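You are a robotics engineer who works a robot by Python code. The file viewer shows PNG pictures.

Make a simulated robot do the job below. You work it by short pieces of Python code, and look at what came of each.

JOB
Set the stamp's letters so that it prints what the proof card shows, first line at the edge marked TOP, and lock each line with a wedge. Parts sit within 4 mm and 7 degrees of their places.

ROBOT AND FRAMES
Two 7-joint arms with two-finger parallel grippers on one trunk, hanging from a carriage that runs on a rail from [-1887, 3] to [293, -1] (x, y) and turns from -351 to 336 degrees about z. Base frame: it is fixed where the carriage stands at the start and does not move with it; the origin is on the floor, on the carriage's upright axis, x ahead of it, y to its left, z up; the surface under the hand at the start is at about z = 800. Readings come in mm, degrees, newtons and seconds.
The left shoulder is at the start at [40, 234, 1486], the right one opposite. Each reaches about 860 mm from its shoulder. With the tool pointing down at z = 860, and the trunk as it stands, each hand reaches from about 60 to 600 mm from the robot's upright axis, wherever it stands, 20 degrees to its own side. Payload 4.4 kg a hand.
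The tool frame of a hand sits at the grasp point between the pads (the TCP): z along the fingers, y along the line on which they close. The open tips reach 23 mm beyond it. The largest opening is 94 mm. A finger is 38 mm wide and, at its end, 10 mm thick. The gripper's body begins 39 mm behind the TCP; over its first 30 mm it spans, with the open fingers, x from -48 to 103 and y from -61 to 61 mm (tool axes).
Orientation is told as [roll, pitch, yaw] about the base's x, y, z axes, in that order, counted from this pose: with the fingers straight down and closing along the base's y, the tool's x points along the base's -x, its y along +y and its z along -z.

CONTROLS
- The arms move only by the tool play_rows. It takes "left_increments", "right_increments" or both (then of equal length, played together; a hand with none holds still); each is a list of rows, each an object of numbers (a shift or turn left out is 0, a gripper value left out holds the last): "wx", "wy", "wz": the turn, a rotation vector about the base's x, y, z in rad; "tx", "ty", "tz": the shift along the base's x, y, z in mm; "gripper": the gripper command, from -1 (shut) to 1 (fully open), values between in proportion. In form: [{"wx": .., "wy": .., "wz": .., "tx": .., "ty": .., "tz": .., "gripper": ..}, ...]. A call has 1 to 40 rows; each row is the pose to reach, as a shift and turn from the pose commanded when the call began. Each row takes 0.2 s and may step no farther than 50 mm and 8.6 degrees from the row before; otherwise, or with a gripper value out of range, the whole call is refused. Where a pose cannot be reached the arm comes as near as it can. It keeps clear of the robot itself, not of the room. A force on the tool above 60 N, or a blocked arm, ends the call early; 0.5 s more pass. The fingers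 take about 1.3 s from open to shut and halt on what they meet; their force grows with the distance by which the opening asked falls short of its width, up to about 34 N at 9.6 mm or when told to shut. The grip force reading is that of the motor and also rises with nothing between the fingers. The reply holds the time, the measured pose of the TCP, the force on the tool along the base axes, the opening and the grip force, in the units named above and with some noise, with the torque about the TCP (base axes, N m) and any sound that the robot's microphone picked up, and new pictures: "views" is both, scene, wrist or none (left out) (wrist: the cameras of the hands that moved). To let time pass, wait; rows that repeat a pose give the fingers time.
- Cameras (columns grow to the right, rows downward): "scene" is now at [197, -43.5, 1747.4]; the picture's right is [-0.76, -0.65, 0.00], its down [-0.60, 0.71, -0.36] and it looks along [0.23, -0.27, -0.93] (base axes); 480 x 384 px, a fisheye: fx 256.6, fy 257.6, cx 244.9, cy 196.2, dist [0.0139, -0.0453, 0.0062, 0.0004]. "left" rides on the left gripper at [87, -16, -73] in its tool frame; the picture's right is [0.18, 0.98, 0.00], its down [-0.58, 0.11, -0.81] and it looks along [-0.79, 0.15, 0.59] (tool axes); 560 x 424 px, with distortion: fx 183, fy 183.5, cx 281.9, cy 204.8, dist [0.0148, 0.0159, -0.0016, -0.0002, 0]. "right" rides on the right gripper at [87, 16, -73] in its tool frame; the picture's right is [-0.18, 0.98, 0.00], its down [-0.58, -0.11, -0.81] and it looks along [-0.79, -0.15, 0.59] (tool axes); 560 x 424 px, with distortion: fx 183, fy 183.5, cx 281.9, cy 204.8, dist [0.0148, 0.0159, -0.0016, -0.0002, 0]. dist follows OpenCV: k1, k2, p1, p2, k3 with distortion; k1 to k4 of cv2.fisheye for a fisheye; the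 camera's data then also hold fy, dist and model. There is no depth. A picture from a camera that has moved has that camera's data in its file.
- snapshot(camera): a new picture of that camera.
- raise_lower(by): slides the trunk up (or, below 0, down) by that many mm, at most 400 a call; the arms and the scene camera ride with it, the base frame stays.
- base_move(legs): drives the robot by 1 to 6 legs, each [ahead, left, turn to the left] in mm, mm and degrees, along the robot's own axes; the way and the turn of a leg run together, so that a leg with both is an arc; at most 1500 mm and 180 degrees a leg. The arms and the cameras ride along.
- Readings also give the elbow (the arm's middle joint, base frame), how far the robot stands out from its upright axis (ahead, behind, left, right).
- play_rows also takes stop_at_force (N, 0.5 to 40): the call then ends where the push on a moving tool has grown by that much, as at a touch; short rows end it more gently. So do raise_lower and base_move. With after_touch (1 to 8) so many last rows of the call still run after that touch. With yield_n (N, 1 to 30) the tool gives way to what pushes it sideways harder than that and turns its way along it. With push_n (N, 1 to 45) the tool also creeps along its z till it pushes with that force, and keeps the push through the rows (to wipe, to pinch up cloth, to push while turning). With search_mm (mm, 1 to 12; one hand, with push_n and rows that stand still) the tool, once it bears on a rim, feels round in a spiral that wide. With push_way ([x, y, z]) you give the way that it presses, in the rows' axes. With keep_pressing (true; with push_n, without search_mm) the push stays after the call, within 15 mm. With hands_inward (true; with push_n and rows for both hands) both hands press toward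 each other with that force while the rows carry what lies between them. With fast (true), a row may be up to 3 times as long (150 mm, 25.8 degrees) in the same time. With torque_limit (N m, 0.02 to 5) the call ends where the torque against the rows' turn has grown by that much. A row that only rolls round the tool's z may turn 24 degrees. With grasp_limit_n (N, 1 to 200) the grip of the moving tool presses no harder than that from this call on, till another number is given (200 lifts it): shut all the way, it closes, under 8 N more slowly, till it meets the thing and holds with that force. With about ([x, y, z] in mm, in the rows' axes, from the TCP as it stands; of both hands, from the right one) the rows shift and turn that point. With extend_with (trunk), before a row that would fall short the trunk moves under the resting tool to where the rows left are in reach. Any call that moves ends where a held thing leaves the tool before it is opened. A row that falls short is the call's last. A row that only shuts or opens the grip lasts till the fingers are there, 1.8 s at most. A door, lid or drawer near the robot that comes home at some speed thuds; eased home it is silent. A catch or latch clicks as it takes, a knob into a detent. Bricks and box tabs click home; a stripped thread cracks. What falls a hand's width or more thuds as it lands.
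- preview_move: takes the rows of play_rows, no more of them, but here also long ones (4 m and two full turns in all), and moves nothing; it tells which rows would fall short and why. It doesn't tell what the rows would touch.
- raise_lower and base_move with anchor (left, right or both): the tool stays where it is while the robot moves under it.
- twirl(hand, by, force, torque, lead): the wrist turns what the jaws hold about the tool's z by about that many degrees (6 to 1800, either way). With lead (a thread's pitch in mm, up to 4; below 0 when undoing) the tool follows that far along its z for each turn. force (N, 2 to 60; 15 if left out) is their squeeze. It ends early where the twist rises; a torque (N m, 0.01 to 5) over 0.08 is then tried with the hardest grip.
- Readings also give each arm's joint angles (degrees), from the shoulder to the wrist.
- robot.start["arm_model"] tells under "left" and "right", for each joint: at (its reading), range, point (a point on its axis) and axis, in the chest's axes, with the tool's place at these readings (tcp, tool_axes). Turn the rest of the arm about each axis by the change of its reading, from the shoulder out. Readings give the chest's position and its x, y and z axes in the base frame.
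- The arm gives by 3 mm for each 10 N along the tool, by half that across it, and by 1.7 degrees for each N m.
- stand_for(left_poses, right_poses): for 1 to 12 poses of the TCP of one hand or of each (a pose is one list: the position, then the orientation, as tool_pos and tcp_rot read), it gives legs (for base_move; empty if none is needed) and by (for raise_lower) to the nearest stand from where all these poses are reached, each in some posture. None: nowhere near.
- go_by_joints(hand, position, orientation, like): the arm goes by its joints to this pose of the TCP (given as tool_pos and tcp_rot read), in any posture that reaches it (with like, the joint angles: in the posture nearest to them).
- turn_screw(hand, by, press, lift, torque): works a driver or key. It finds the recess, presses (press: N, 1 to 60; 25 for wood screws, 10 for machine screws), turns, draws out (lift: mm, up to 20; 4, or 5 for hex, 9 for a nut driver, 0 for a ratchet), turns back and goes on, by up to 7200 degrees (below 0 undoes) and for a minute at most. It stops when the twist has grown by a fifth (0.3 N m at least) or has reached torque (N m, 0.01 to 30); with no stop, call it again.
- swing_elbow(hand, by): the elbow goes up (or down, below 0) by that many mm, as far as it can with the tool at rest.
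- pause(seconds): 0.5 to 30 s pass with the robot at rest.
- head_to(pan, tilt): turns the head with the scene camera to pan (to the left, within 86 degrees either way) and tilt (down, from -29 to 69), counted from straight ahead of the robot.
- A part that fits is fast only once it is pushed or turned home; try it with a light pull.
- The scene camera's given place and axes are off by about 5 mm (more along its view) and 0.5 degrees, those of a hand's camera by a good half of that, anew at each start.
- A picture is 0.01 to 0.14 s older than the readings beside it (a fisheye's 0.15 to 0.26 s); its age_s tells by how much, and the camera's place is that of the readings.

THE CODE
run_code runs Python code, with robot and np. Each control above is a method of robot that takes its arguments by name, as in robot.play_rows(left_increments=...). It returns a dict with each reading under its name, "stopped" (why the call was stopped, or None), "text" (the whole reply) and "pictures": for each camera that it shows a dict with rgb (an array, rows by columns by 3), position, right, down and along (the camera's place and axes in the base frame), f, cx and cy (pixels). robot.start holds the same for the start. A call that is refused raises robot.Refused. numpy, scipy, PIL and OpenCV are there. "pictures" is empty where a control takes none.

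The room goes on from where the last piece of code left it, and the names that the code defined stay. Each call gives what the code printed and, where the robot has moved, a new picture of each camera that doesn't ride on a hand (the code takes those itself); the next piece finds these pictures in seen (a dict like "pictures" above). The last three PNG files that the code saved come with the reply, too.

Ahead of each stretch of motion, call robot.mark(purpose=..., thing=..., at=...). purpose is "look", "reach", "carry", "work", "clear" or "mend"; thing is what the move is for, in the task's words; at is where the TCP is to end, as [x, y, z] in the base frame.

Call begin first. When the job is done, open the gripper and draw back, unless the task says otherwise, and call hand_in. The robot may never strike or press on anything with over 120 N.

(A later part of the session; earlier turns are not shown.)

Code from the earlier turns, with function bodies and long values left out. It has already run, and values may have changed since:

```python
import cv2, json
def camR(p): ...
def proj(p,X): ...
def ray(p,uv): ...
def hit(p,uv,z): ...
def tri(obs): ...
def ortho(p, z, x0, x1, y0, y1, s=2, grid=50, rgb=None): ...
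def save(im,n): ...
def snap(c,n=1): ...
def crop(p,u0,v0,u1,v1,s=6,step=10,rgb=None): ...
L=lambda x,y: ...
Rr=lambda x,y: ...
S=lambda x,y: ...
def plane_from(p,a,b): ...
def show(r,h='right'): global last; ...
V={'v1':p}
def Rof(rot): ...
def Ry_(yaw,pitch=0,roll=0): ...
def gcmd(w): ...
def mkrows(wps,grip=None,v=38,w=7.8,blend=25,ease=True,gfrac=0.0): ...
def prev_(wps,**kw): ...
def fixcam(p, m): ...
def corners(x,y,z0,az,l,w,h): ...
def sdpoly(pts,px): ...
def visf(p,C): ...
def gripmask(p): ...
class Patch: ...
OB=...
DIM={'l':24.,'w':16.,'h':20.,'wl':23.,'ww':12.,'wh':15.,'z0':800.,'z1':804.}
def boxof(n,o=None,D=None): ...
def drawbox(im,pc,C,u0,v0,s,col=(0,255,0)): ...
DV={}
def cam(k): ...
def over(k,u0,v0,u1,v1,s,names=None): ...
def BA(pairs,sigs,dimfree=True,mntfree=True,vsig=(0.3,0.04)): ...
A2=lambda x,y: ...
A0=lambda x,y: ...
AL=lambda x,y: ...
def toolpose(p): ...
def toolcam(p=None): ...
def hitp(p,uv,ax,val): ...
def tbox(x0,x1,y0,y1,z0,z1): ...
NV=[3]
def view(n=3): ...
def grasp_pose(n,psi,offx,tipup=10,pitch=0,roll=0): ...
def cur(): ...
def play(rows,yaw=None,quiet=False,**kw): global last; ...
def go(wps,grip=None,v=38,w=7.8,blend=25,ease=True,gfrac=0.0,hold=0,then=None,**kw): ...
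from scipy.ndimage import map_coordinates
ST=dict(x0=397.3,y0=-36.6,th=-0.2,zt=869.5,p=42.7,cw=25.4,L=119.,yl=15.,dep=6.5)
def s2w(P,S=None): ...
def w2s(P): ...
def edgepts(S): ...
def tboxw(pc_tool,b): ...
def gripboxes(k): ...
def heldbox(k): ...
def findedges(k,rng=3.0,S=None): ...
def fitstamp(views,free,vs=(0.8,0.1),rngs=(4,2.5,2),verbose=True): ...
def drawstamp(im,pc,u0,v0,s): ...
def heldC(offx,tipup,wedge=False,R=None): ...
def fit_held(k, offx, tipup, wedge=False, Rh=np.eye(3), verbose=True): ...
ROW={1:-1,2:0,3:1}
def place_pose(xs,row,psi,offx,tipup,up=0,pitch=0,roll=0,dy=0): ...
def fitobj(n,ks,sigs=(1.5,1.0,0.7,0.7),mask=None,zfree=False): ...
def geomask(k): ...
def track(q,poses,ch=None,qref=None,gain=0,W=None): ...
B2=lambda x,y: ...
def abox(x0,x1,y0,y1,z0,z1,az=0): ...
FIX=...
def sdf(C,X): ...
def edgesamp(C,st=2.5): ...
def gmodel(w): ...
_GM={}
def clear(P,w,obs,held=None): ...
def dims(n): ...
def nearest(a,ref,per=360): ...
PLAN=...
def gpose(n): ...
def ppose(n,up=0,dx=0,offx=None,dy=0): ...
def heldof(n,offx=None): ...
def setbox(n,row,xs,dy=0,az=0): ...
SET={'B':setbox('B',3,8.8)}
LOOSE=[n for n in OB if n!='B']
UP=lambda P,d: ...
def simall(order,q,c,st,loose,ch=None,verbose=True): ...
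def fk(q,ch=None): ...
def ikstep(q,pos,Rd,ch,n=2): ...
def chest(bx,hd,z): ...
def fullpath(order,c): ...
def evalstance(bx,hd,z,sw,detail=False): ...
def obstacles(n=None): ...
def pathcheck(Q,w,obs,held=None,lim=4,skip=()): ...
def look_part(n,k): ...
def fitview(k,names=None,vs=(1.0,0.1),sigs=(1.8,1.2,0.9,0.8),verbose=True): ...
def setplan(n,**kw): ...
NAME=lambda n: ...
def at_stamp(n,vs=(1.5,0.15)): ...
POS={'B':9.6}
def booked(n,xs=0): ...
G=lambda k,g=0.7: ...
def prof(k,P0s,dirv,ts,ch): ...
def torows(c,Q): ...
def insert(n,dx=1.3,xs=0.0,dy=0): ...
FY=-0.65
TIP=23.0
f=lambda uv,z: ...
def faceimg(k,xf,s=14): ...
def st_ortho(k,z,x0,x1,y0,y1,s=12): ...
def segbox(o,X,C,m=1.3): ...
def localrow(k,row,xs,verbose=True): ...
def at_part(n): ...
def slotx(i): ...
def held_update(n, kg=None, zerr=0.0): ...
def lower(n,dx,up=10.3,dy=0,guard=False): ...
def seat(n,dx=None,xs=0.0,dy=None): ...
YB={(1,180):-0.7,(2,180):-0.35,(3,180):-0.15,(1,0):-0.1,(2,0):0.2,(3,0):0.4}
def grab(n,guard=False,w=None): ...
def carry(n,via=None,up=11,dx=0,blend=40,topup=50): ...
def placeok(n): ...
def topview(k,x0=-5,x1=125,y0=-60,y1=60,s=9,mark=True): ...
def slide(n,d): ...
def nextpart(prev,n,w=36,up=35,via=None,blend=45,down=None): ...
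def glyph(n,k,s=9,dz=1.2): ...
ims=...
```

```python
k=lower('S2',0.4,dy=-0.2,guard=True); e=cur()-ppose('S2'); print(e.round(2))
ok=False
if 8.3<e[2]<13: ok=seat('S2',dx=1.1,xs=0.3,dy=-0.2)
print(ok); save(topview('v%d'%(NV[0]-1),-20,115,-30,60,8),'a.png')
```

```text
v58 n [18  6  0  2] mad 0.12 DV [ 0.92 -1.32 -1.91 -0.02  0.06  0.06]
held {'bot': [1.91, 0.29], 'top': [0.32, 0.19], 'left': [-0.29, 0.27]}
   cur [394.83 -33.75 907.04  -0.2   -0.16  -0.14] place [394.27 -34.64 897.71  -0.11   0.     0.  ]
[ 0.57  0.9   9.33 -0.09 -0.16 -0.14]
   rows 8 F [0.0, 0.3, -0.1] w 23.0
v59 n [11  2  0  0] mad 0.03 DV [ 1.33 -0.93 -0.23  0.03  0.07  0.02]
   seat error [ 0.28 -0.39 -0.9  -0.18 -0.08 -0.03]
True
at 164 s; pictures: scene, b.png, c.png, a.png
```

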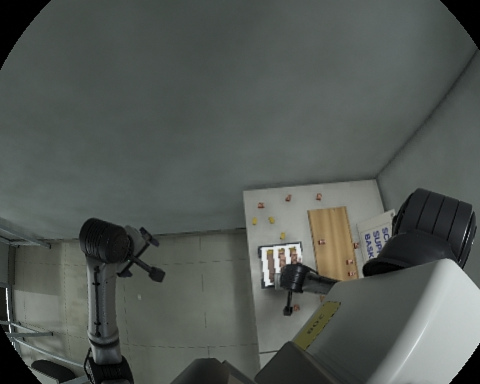

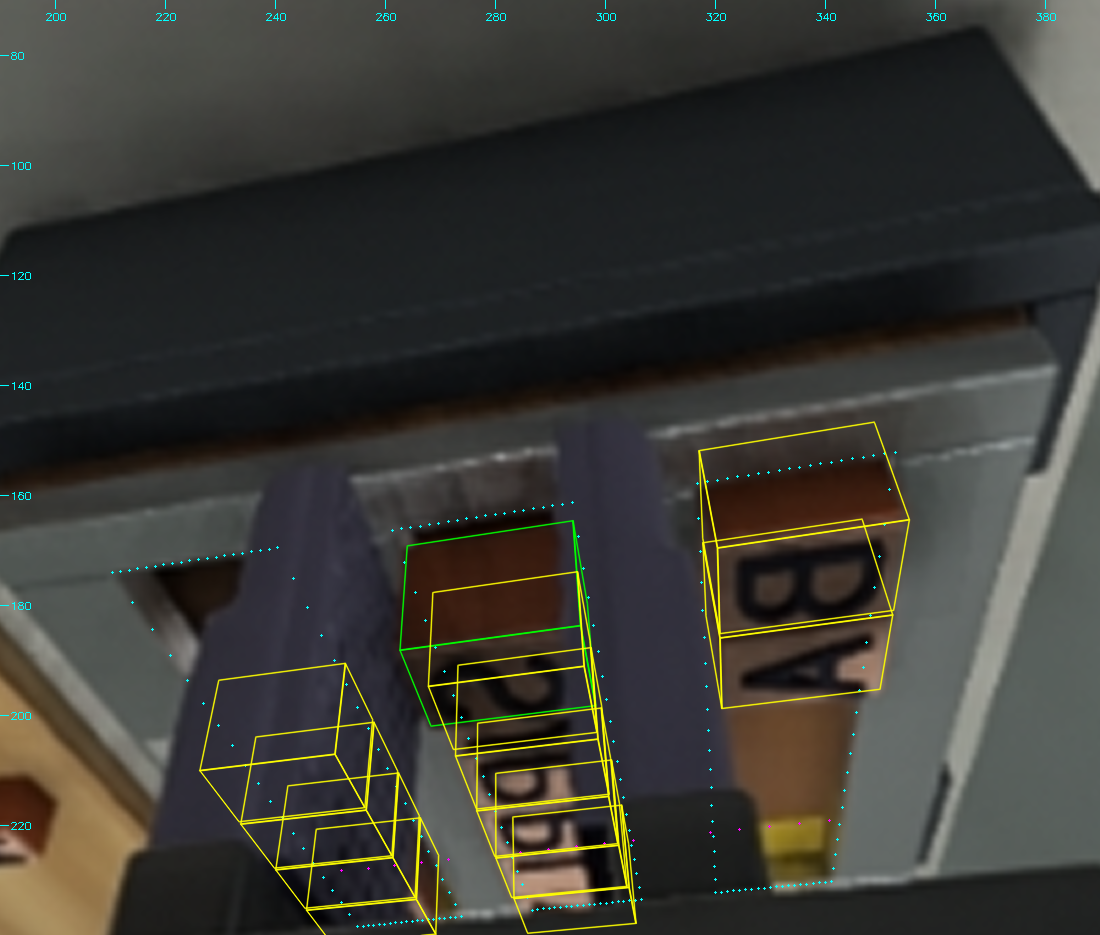

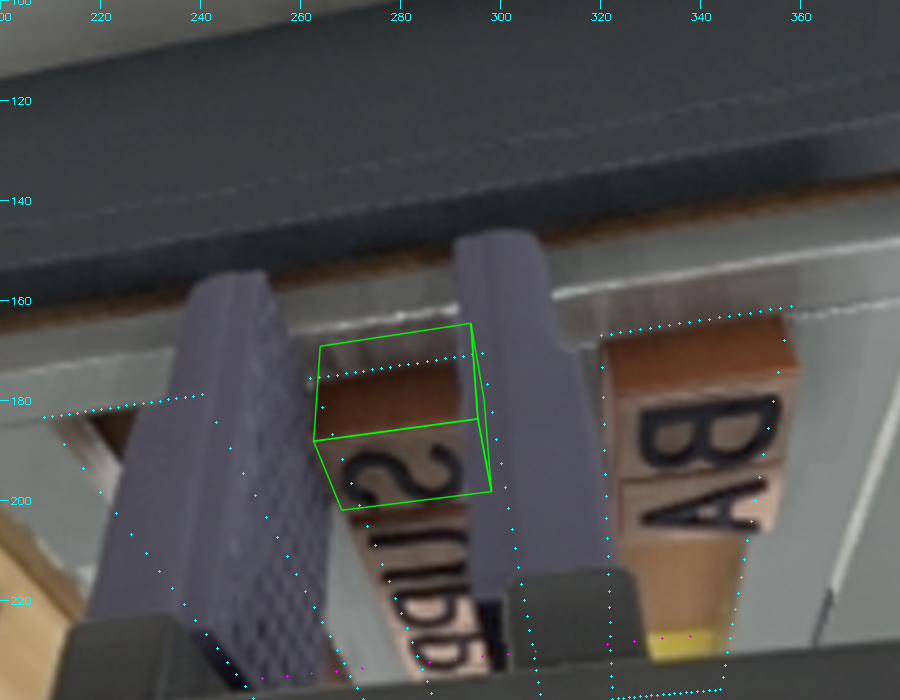

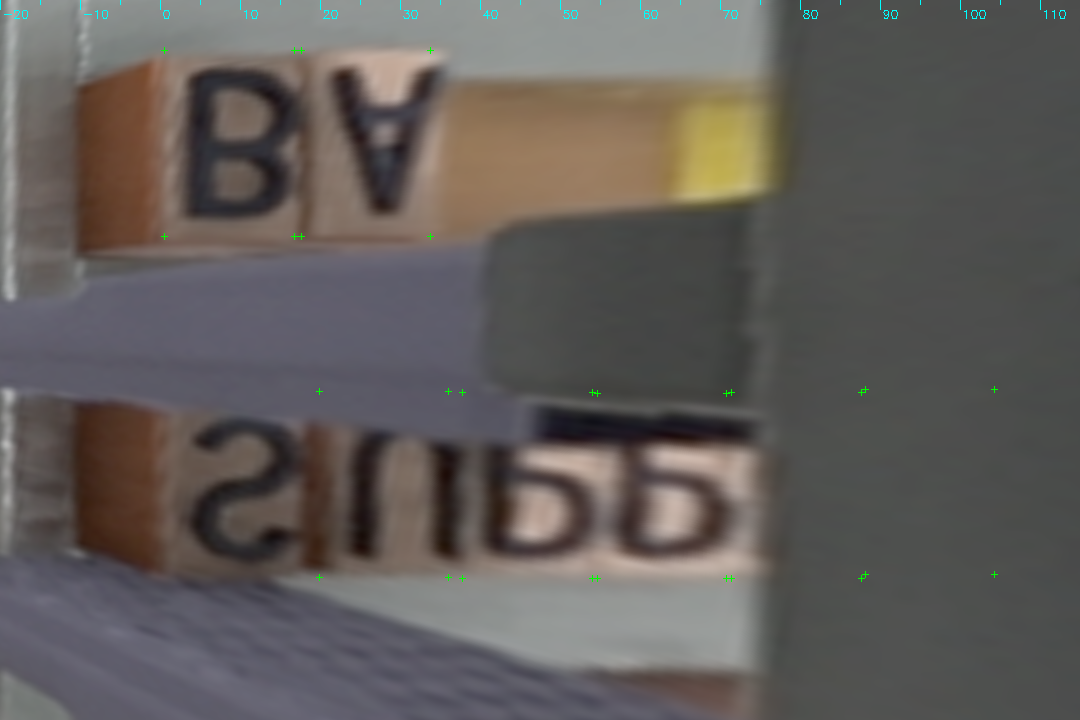

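```python
ST.update(ya=71.5,yb=71.5,xa=10.,xb=10.)
def edgepts(S):
    P=[];N=[];T=[]
    for r in (-1,0,1):
        for sg in (-1,1):
            for f in np.linspace(0.015,0.985,56): P.append([f*S['L'],r*S['p']+sg*S['cw']/2,0]);N.append([0,sg,0]);T.append(0)
        for f in np.linspace(-0.4,0.4,11):
            P.append([0,r*S['p']+f*S['cw'],0]);N.append([-1,0,0]);T.append(1)
            P.append([S['L'],r*S['p']+f*S['cw'],0]);N.append([1,0,0]);T.append(2)
            P.append([S['L']-S['yl'],r*S['p']+f*S['cw'],-S['dep']]);N.append([1,0,0]);T.append(3)
    for x in list(np.linspace(-8,14,12))+list(np.linspace(104,126,12)):
        P.append([x,-S['ya'],0]);N.append([0,1,0]);T.append(4)
        P.append([x,S['yb'],0]);N.append([0,-1,0]);T.append(5)
    for y in np.linspace(-68,68,30):
        P.append([-S['xa'],y,0]);N.append([1,0,0]);T.append(6)
        P.append([S['L']+S['xb'],y,0]);N.append([-1,0,0]);T.append(7)
    P=np.array(P);N=np.array(N,float); return s2w(P,S),s2w(P+N*0.5,S),np.array(T),s2w(P+np.cross(N,[0,0,1])*0.5,S)
def findedges(k,rng=3.0,S=None):
    S=ST if S is None else S; pc=cam(k); P,Pn,T,Pt=edgepts(S); uv=proj(pc,P); tn=proj(pc,Pt)-uv; nn=proj(pc,Pn)-uv
    n=np.c_[tn[:,1],-tn[:,0]]; n/=np.linalg.norm(n,axis=1,keepdims=True); n*=np.sign(np.sum(n*nn,1))[:,None]
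    H,W=V[k]['rgb'].shape[:2]; ok=np.isfinite(uv).all(1)&(uv[:,0]>4)&(uv[:,0]<W-5)&(uv[:,1]>4)&(uv[:,1]<H-5)
    for C in gripboxes(k)+heldbox(k):
        for f in (0,-3,3): ok&=~segbox(pc['position'],P+(Pn-P)*f,C,0.9)
    for C in V[k].get('set',{}).values():
        for f in (0,-2,2): ok&=~segbox(pc['position'],P+(Pn-P)*f,C,0.9)
    cs=w2s(pc['position']); ok&=~((T==6)&(cs[0]>-12))&~((T==7)&(cs[0]<S['L']+12))
    ok&=~((T==3)&(cs[0]<60))
    a=cv2.GaussianBlur(V[k]['rgb'].astype(np.float32),(0,0),0.6); ts=np.arange(-rng-1,rng+1.01,0.2); out=[]
    bl=a[...,2]; ye=a[...,1]-a[...,2]
    for i in np.where(ok)[0]:
        q=uv[i]+ts[:,None]*n[i]; pr=map_coordinates(ye if T[i]==3 else bl,[q[:,1],q[:,0]],order=3,prefilter=False)
        g=np.gradient(pr,0.2); j=5+np.argmax(g[5:-5])
        if j in (5,len(g)-6) or g[j]<(4 if T[i]==3 else 5): continue
        ww=np.clip(g[j-4:j+5]-0.6*g[j],0,None); t=(ts[j-4:j+5]*ww).sum()/ww.sum()
        out.append((i,uv[i]+t*n[i],n[i]))
    return np.array([o[0] for o in out],int),np.array([o[1] for o in out]).reshape(-1,2),np.array([o[2] for o in out]).reshape(-1,2)
SV=['v2','l0','v5','v7','v9','v12','v16','v21','v26','v31','v35','v36','v40','v44','v49','v53','v54','v57','v58','v59']
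fitstamp(SV,['ya','yb','xa','xb'],vs=(1.0,0.12),rngs=(4,),verbose=False)
fitstamp(SV,['x0','y0','th','zt','p','cw','L','yl','ya','yb','xa','xb'],vs=(1.0,0.12),rngs=(2.5,2))
```

```text
v2 n [265  29  20  19  12   4   0  16] mad 0.16 DV [-0.17  0.94 -1.21 -0.22 -0.03  0.01]
l0 n [255   0  33   0  12  13] mad 0.22 DV [-0.79 -0.97  0.98  0.06 -0.03  0.02]
v5 n [239  28   0   0   2   1] mad 0.27 DV [-1.11 -0.65 -0.48 -0.06 -0.06 -0.05]
v7 n [202  21   0   0  10] mad 0.24 DV [-0.19 -0.45  0.76 -0.07 -0.04 -0.01]
v9 n [222  22   0   0  12] mad 0.27 DV [-0.42 -0.44 -0.82 -0.03  0.1  -0.04]
v12 n [277  19  11  27  12  11] mad 0.35 DV [ 0.53  0.73  0.08 -0.12  0.19 -0.2 ]
v16 n [199   5  33  29  12  22   0  30] mad 0.19 DV [ 0.05 -0.43 -0.37 -0.29 -0.16 -0.02]
v21 n [198   7  33  30   6  22   0  14] mad 0.22 DV [ 0.84  0.91  0.33 -0.14 -0.24  0.03]
v26 n [180   0   0  27   3  14] mad 0.21 DV [ 0.51  0.32 -0.33 -0.16 -0.06 -0.08]
v31 n [114   4  33  21  10  14   0  30] mad 0.21 DV [ 1.73 -0.35 -0.79 -0.27 -0.08 -0.08]
v35 n [87  8 33 19 22  9  0 30] mad 0.26 DV [ 0.24 -1.25 -0.59 -0.19  0.05 -0.02]
v36 n [78  7 33  8 18  9  0 30] mad 0.31 DV [ 0.59 -0.13 -0.63 -0.22  0.06  0.05]
v40 n [111  13  33  10  19  10   0  26] mad 0.23 DV [-1.05  0.11 -0.59 -0.33 -0.11 -0.09]
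v44 n [110  15  17  16  10  17] mad 0.18 DV [ 0.33  0.15 -0.07 -0.1  -0.2  -0.02]
v49 n [88 17  0 10 11 15] mad 0.22 DV [ 0.43  0.04 -0.49 -0.12 -0.22 -0.08]
v53 n [46 22  0  0  0 13 30] mad 0.11 DV [ 0.8   0.05 -0.69 -0.05  0.15 -0.14]
v54 n [44 21  0  0 12 11 30] mad 0.16 DV [ 1.15 -0.57 -1.56 -0.01  0.14 -0.1 ]
v57 n [53 20  2  0  0 14 30] mad 0.18 DV [ 0.89 -0.27 -0.39 -0.12  0.15 -0.09]
v58 n [37  7  0  0  0 10 23] mad 0.11 DV [ 0.88 -0.88 -1.43 -0.01  0.08 -0.01]
v59 n [22  4  0  0 12  7 22] mad 0.16 DV [ 1.55 -0.7   0.53  0.03  0.07 -0.06]
{'x0': 399.11, 'y0': -35.29, 'th': -0.19, 'zt': 869.94, 'p': 41.94, 'cw': 25.16, 'L': 116.93, 'yl': 14.04, 'dep': 7.3, 'ya': 72.03, 'yb': 71.78, 'xa': 10.15, 'xb': 9.14}
at 164 s; pictures: none, as the robot has not moved
```

```python
for kk,row,res in [('v7',3,'ok'),('v13',3,'ok'),('v17',1,'FAIL'),('v18',1,'ok'),('v22',1,'FAIL'),('v23',1,'ok'),('v27',1,'FAIL'),('v28',1,'ok'),('v32',1,'ok'),('v37',2,'ok'),('v41',2,'ok'),('v45',2,'ok'),('v50',2,'ok'),('v54',2,'ok yaw0'),('v59',2,'ok yaw0')]:
    fitstamp([kk],[],vs=(1.2,0.15),rngs=(2.5,2),verbose=False); t,Rt=toolpose(fixcam(V[kk],DV[kk])); h=V[kk]['held'].mean(0); P=w2s(t+Rt@np.array([h[0],FY,33.])); print(kk,row,res,'y %.2f'%(P[1]-ROW[row]*ST['p']),'tcp z %.2f'%w2s(t)[2])
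for n in POS: POS[n]*=0.9955
for n in SET: SET[n]=setbox(n,3 if n in 'BA' else PLAN[n][0],POS[n],-0.5)
print(gpose('C'),clear(gpose('C'),36,obstacles('C'))[:3])
```

```text
v7 3 ok y 0.20 tcp z 24.95
v13 3 ok y 0.13 tcp z 28.68
v17 1 FAIL y 1.17 tcp z 32.69
v18 1 ok y -0.28 tcp z 26.09
v22 1 FAIL y 0.93 tcp z 33.56
v23 1 ok y 0.00 tcp z 26.10
v27 1 FAIL y 0.05 tcp z 31.95
v28 1 ok y -0.10 tcp z 26.07
v32 1 ok y -0.32 tcp z 26.07
v37 2 ok y -0.32 tcp z 25.79
v41 2 ok y -0.39 tcp z 25.62
v45 2 ok y -0.62 tcp z 25.91
v50 2 ok y -0.54 tcp z 25.82
v54 2 ok yaw0 y -0.46 tcp z 26.73
v59 2 ok yaw0 y -0.39 tcp z 26.59
[ 715.85339059 -247.13910304  833.34287956   70.64776947    0.            0.        ] [(np.float64(11.3), 'f+0', 'table'), (np.float64(11.3), 'f-0', 'table'), (np.float64(16.5), 'f+0', 'tray')]
at 164 s; pictures: none, as the robot has not moved
```

```python
YB={a:-0.35 for a in YB}
def gmodel(w):
    h=w/2; I=(np.zeros(3),np.eye(3)); d={}
    for nm,sg in (('f+',1),('f-',-1)):
        for j,(th,z0,z1) in enumerate(((10,2,TIP+2.8),(13.5,-26,2),(16,-39,-25))):
            a,b=sorted((FY+sg*h,FY+sg*(h+th))); d[nm+str(j)]=tboxw(I,(-18.2,19.8,a,b,z0,z1))
    d['body']=tboxw(I,(-27,27,-49,48,-110,-38.5)); d['nose']=tboxw(I,(-48,-25,-18,18,-75,-38.5)); d['cam']=tboxw(I,(68,108,-4,38,-95,-53)); d['wrist']=tboxw(I,(-50,50,-50,50,-205,-110))
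    return d
_GM.clear(); FIX['rimN']=abox(248,667,-182.5,-176.5,798,812.5,-0.5); FIX['rimF']=abox(248,667,-347,-341,798,812.5,-0.5); FIX['frame']=abox(389,526.6,-107.8,37.5,798,869.9)
k=nextpart('S2','C',down=0,via=[np.r_[600,-160,925,48,0,0]])
```

```text
booked S2 9.72 slot 8.7 dy -0.37
   path: rows 14 clear (np.float64(4.7), 'f+0', 'B', [396.0, -35.0, 899.0, -0.0, -0.0, -0.0]) elbow ymin -404 xmax 564 j1 margin 27
t 168.4 stop None | pos [713.8, -249.5, 867.6] rot [0.2, -0.3, 70.6] F [-0.5, -0.6, -0.1] w 36.2 g 0.0
   q [-18.5, 52.2, -27.1, 73.8, 54.0, -40.4, -22.4] elbow [566.5, -381.5, 1290.2] out [495.0, 94.0, 406.0, 608.0] []
v60 DV [ 0.24 -0.08 -0.1   0.01  0.04 -0.  ] {'C': [0.3, 0.0, -0.9]}
   raw z 868.2 cur [ 714.15 -249.82  868.18   70.62   -0.21    0.15] grasp [ 715.99 -247.04  833.34   69.74    0.      0.  ] 
   clear [(8.8, 'f+0', 'table'), (8.8, 'f-0', 'table'), (17.8, 'wrist', 'wallx')]
at 168 s; pictures: scene, a.png
```

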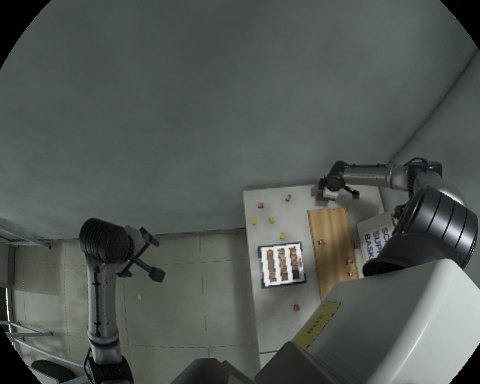

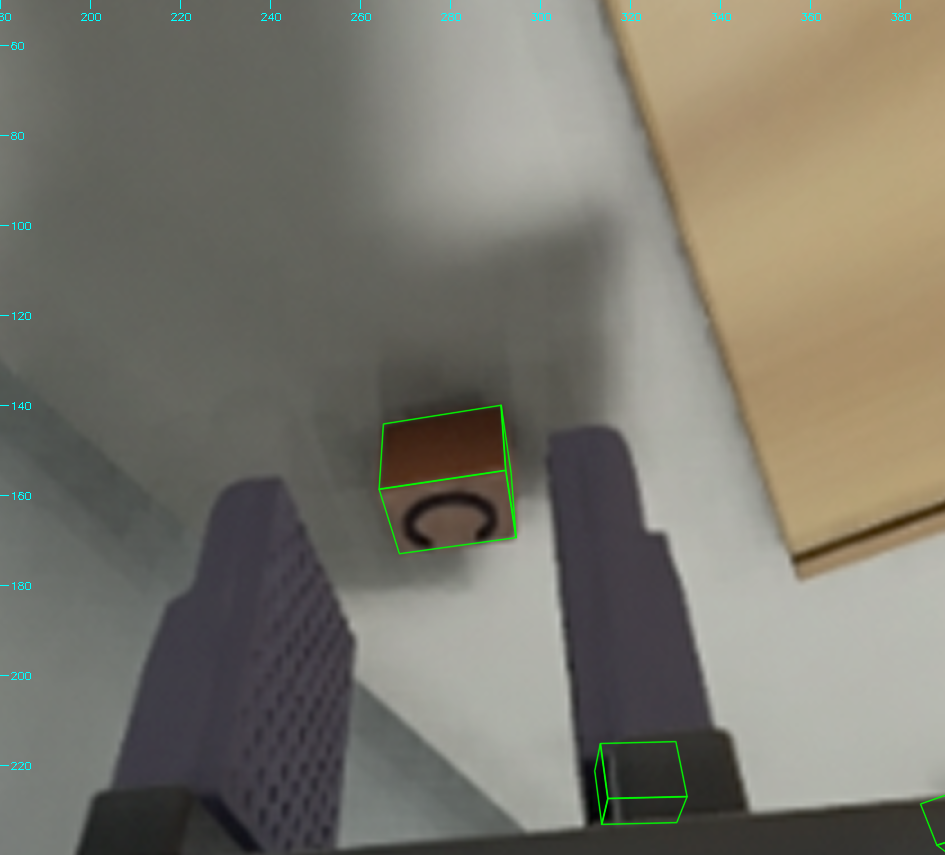

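```python
def carry0(n,comp=-2.0,**kw):
    key=(PLAN[n][0],PLAN[n][3]); o=YB[key]; YB[key]=o+comp
    try: return carry(n,**kw)
    finally: YB[key]=o
if grab('C'):
    k=carry0('C',dx=-5.5); save(topview(k,-20,115,-60,20,8),'a.png')
```

```text
grasped w 22.8 g 20.8 at [ 0.96  0.82  2.28  0.41  0.25 -0.01] ze 1.73
   in hand offx -11.31 (plan -11.90) tu 13.33
   path: rows 16 clear (np.float64(3.7), 'held', 'frame', [408.0, -79.0, 910.0, -0.0, 0.0, 0.0]) elbow ymin -417 xmax 563 j1 margin 23
t 174.0 stop None | pos [407.7, -77.8, 906.2] rot [0.1, 0.0, -0.1] F [0.4, 0.1, -0.4] w 22.8 g 20.3
   q [-40.8, 10.7, -16.0, 108.4, -2.7, -66.5, 64.5] elbow [284.5, -337.7, 1226.4] out [495.0, 256.0, 406.0, 360.0] []
v62 n [74 10 11  0  7  5 30] mad 0.15 DV [ 0.79 -1.64 -1.34 -0.2  -0.09 -0.03]
held {'bot': [1.79, 0.09], 'top': [-0.06, 0.22], 'left': [-0.26, 0.26]}
   cur [407.42 -76.98 907.78  -0.26  -0.2   -0.03] place [413.28 -76.62 898.98  -0.19   0.     0.  ]
at 174 s; pictures: scene, b.png, a.png
```

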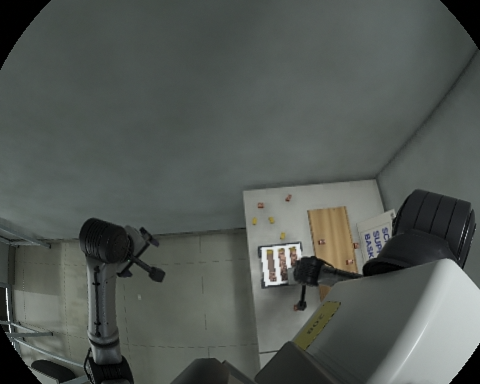

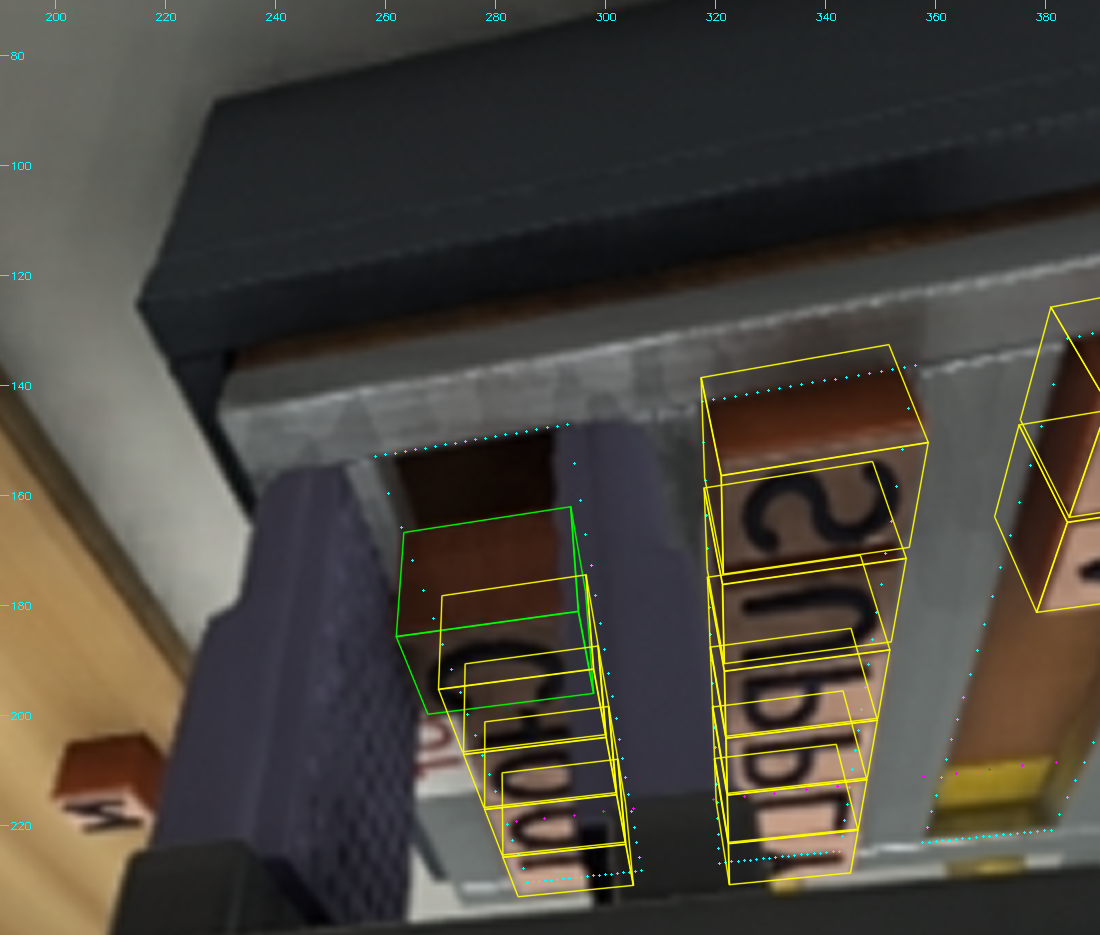

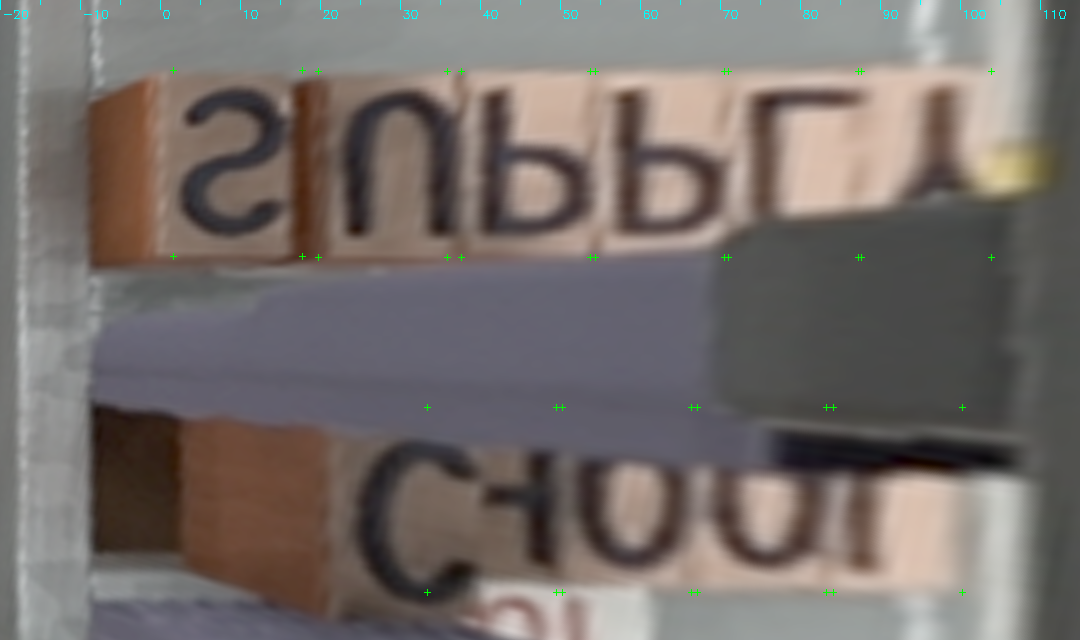

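```python
ok=seat('C',xs=1.7); print(ok); save(topview('v%d'%(NV[0]-1),-20,115,-60,20,8),'a.png')
```

```text
rows 8 F [0.2, -0.5, -1.0] w 22.8
v63 n [62 10  0  0  6  2 30] mad 0.09 DV [ 1.36 -0.48 -0.85  0.04  0.06 -0.1 ]
   seat error [-0.07 -0.49 -1.85  0.11 -0.02  0.06]
False
at 176 s; pictures: scene, c.png, a.png
```

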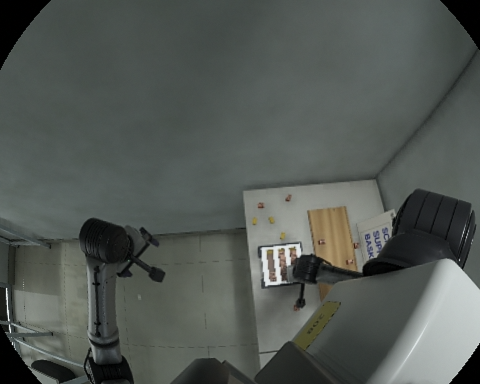

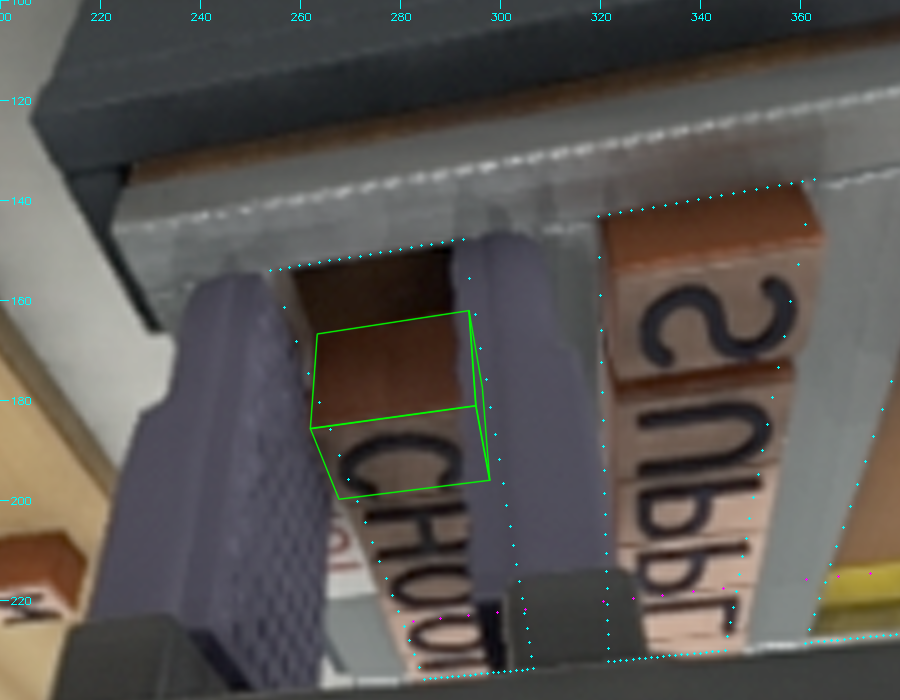

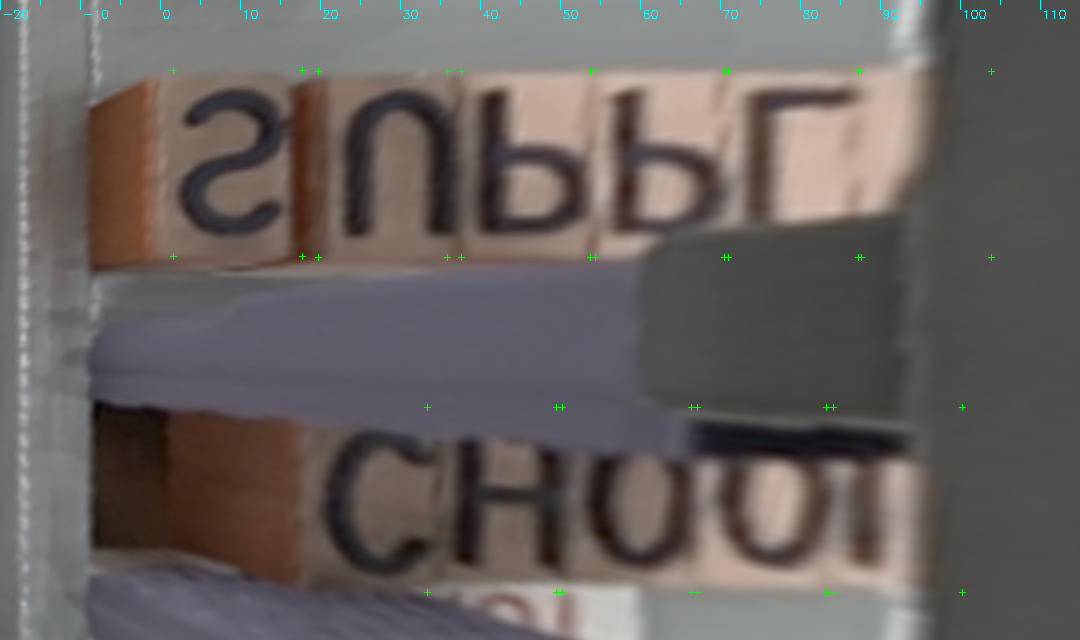

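```python
setplan('C',offx=-9.9,tu=11.5)
robot.mark(purpose='carry',thing='letter C',at=[float(x) for x in cur()[:3]+[1.4,0,0]])
k=slide('C',1.4); save(topview(k,-20,115,-60,20,8),'c.png')
POS.update(S2=8.3,U=28.8,H=44.2,O2=61.0,O1=77.7,L2=94.4)
for n in ['S2','U','H','O2','O1','L2']: SET[n]=setbox(n,PLAN[n][0],POS[n],-0.4)
print(gpose('S1'),clear(gpose('S1'),36,obstacles('S1'))[:3])
k=nextpart('C','S1',down=0,via=[np.r_[600,-20,925,-2,0,0]])
```

```text
F [0.2, -0.7, 0.5]
v64 n [64 10  0  0  7  3 30] mad 0.05 DV [ 1.04 -0.46 -0.24  0.03  0.05 -0.12]
   seat error [ 1.15 -0.5   0.05  0.05 -0.02  0.05]
[694.94079442  13.7822225  833.34287956  -4.213131     0.           0.        ] [(np.float64(8.8), 'f+0', 'table'), (np.float64(8.8), 'f-0', 'table')]
   booked C 26.76 slot 25.599999999999998 dy -0.47
   path: rows 12 clear (np.float64(4.0), 'f+0', 'H', [416.0, -77.0, 900.0, -0.0, -0.0, 0.0]) elbow ymin -342 xmax 485 j1 margin 25
t 179.7 stop None | pos [696.1, 12.9, 865.3] rot [0.1, 0.2, -4.4] F [-0.5, 0.1, 0.0] w 36.1 g 0.1
   q [-1.5, 16.0, -7.2, 73.5, 16.8, -70.8, 50.8] elbow [485.6, -197.5, 1165.2] out [495.0, 94.0, 406.0, 398.0] []
v65 DV [ 0.34  1.66 -2.27  0.44  0.32  0.1 ] {'S1': [2.4, -0.6, -0.3], 'E': [-0.5, -0.2, 0.1], 'W2': [-0.3, -0.0, 0.8], 'W3': [0.4, -0.4, 0.0]}
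   raw z 867.35 cur [696.1   12.63 869.37  -4.21   0.53   0.38] grasp [697.32  13.21 833.34  -4.52   0.     0.  ] 
   clear [(8.8, 'f+0', 'table'), (8.8, 'f-0', 'table')]
at 180 s; pictures: scene, c.png, a.png
```

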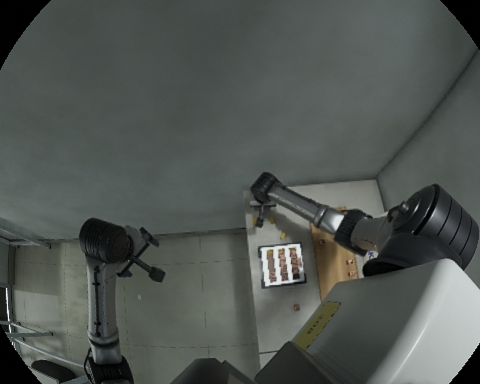

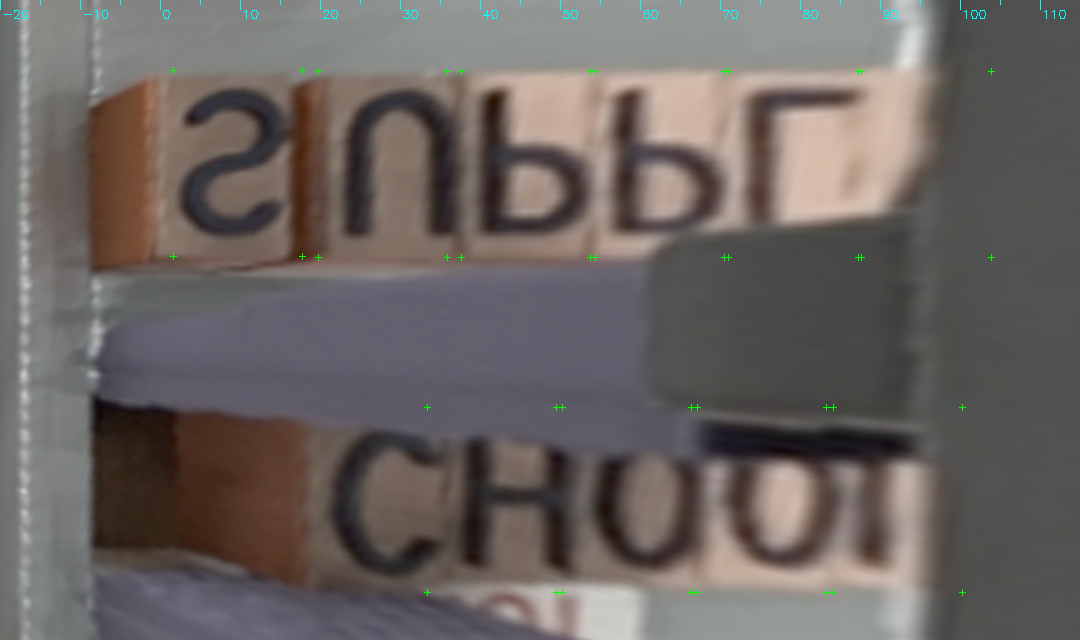

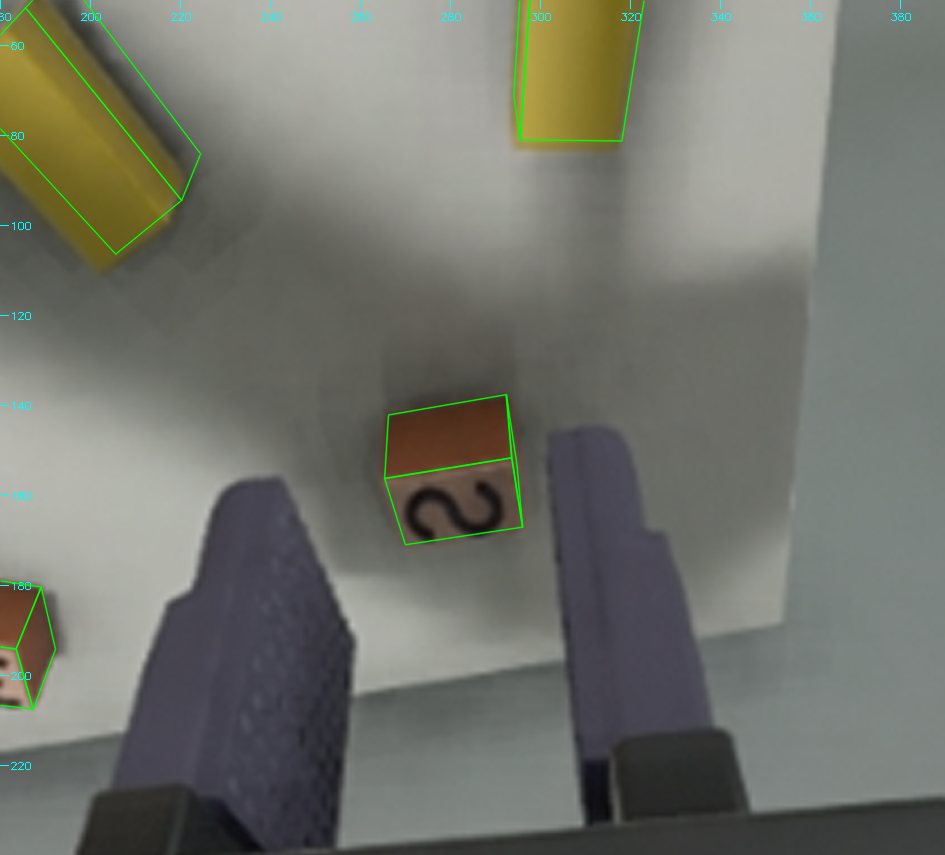

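```python
k='v65'; OB['S1'][0]-=1.5; OB['S1'][1]+=0.4; DV[k]=np.zeros(6); fitview(k,names=['S1','E'],vs=(0.6,0.08)); print(cur().round(2),gpose('S1').round(2))
for n in ['W2','W3']: fitobj(n,[k],sigs=(4,3,2,1.2,0.9))
im=crop(V[k],130,0,360,130,6.5,20)
for m in LOOSE: drawbox(im,cam(k),boxof(m),130,0,6.5)
save(im,'a.png')
```

```text
v65 DV [ 0.54 -0.21 -0.36  0.05  0.1  -0.03] {'S1': [1.3, -0.8, 0.1], 'E': [-0.2, 0.4, -0.5]}
[696.92  12.13 867.32  -4.31   0.2    0.07] [697.09  12.79 833.34  -4.46   0.     0.  ]
W2 [642.2 -22.8  16.5] moved [ 0.8 -0.7 -0.4] rms 0.5
W3 [647.1  43.1 -16.4] moved [ 0.8 -1.6 -0.5] rms 0.53
at 180 s; pictures: a.png
```

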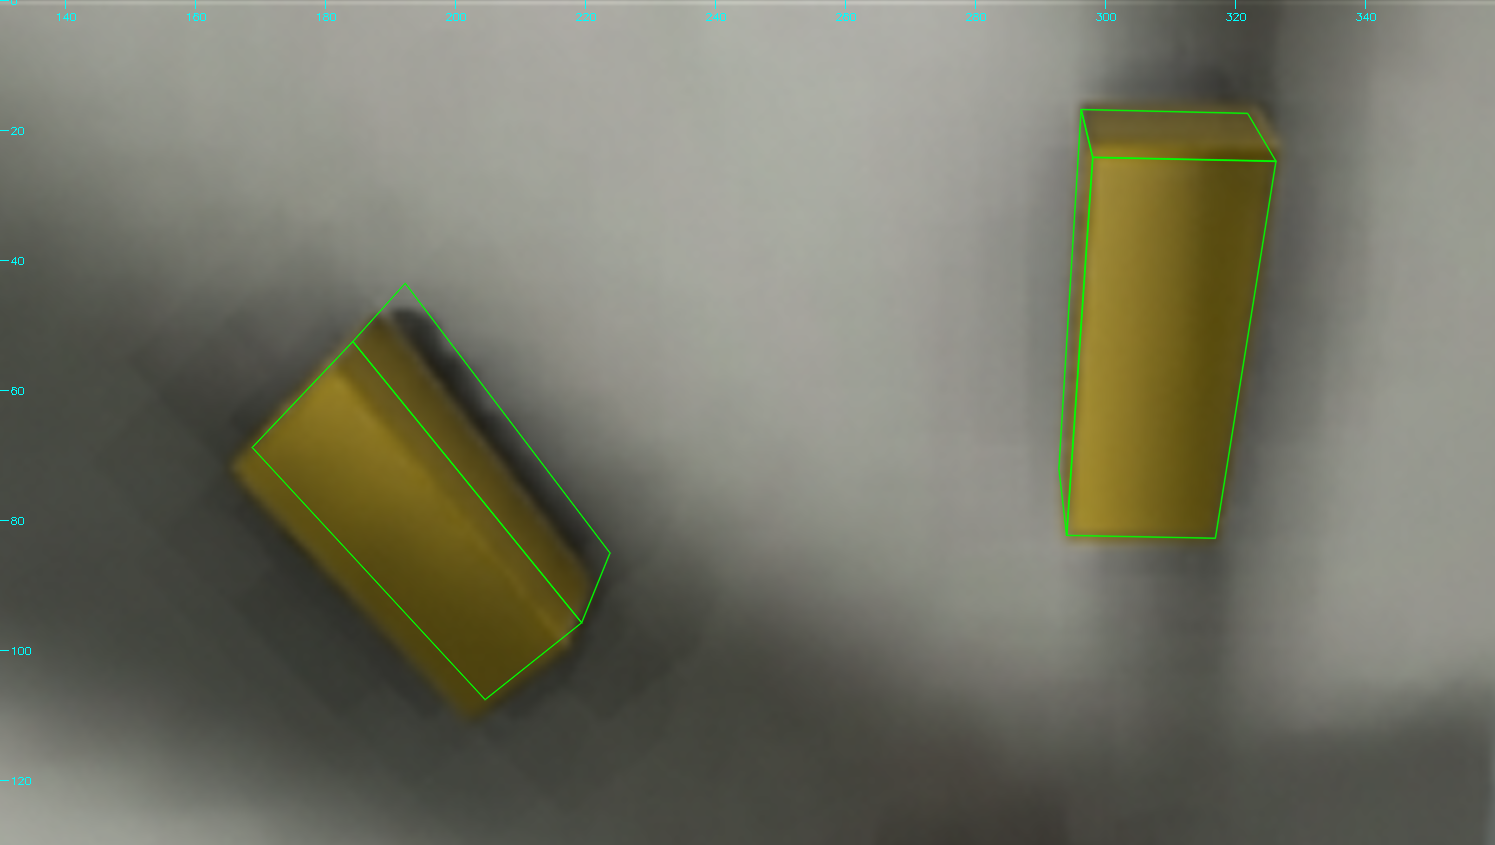

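```python
print(hit(cam('v65'),[[165.7,71.5],[181.3,56.5],[217.7,99],[202.3,111]],DIM['z0']+DIM['wh']).round(1))
c4=hit(cam('v65'),[[165.7,71.5],[181.3,56.5],[217.7,99],[202.3,111]],DIM['z0']+DIM['wh']); OB['W2'][:2]=list(c4.mean(0)[:2])
if grab('S1'):
    k=carry0('S1',dx=0.5,up=23); save(topview(k,-20,115,-60,20,8),'a.png')
```

```text
[[633.5 -35.2 814.4]
 [630.  -22.3 814.4]
 [653.1 -15.  814.4]
 [657.1 -28.7 814.4]]
   grasped w 22.8 g 20.2 at [-1.56 -0.31  1.1  -0.06  0.02  0.08] ze 0.45
   in hand offx -11.92 (plan -11.90) tu 12.05
   path: rows 13 clear (np.float64(3.9), 'held', 'C', [396.0, -79.0, 921.0, -0.0, 0.0, 0.0]) elbow ymin -349 xmax 486 j1 margin 22
t 184.7 stop None | pos [395.1, -78.7, 919.2] rot [0.2, 0.0, -0.4] F [0.1, -0.9, -0.7] w 22.8 g 20.0
   q [-42.7, 10.4, -17.0, 111.1, -4.5, -67.5, 65.8] elbow [274.2, -342.1, 1232.8] out [495.0, 267.0, 406.0, 359.0] []
v67 n [75  9 11  0  6  5 30] mad 0.17 DV [ 2.05 -1.01 -1.24 -0.2  -0.03  0.03]
held {'bot': [1.79, 0.16], 'top': [-0.08, 0.18], 'left': [0.08, 0.25]}
   cur [394.77 -77.87 920.88  -0.46  -0.37   0.01] place [395.76 -76.57 897.7   -0.19   0.     0.  ]
at 185 s; pictures: scene, b.png, a.png
```

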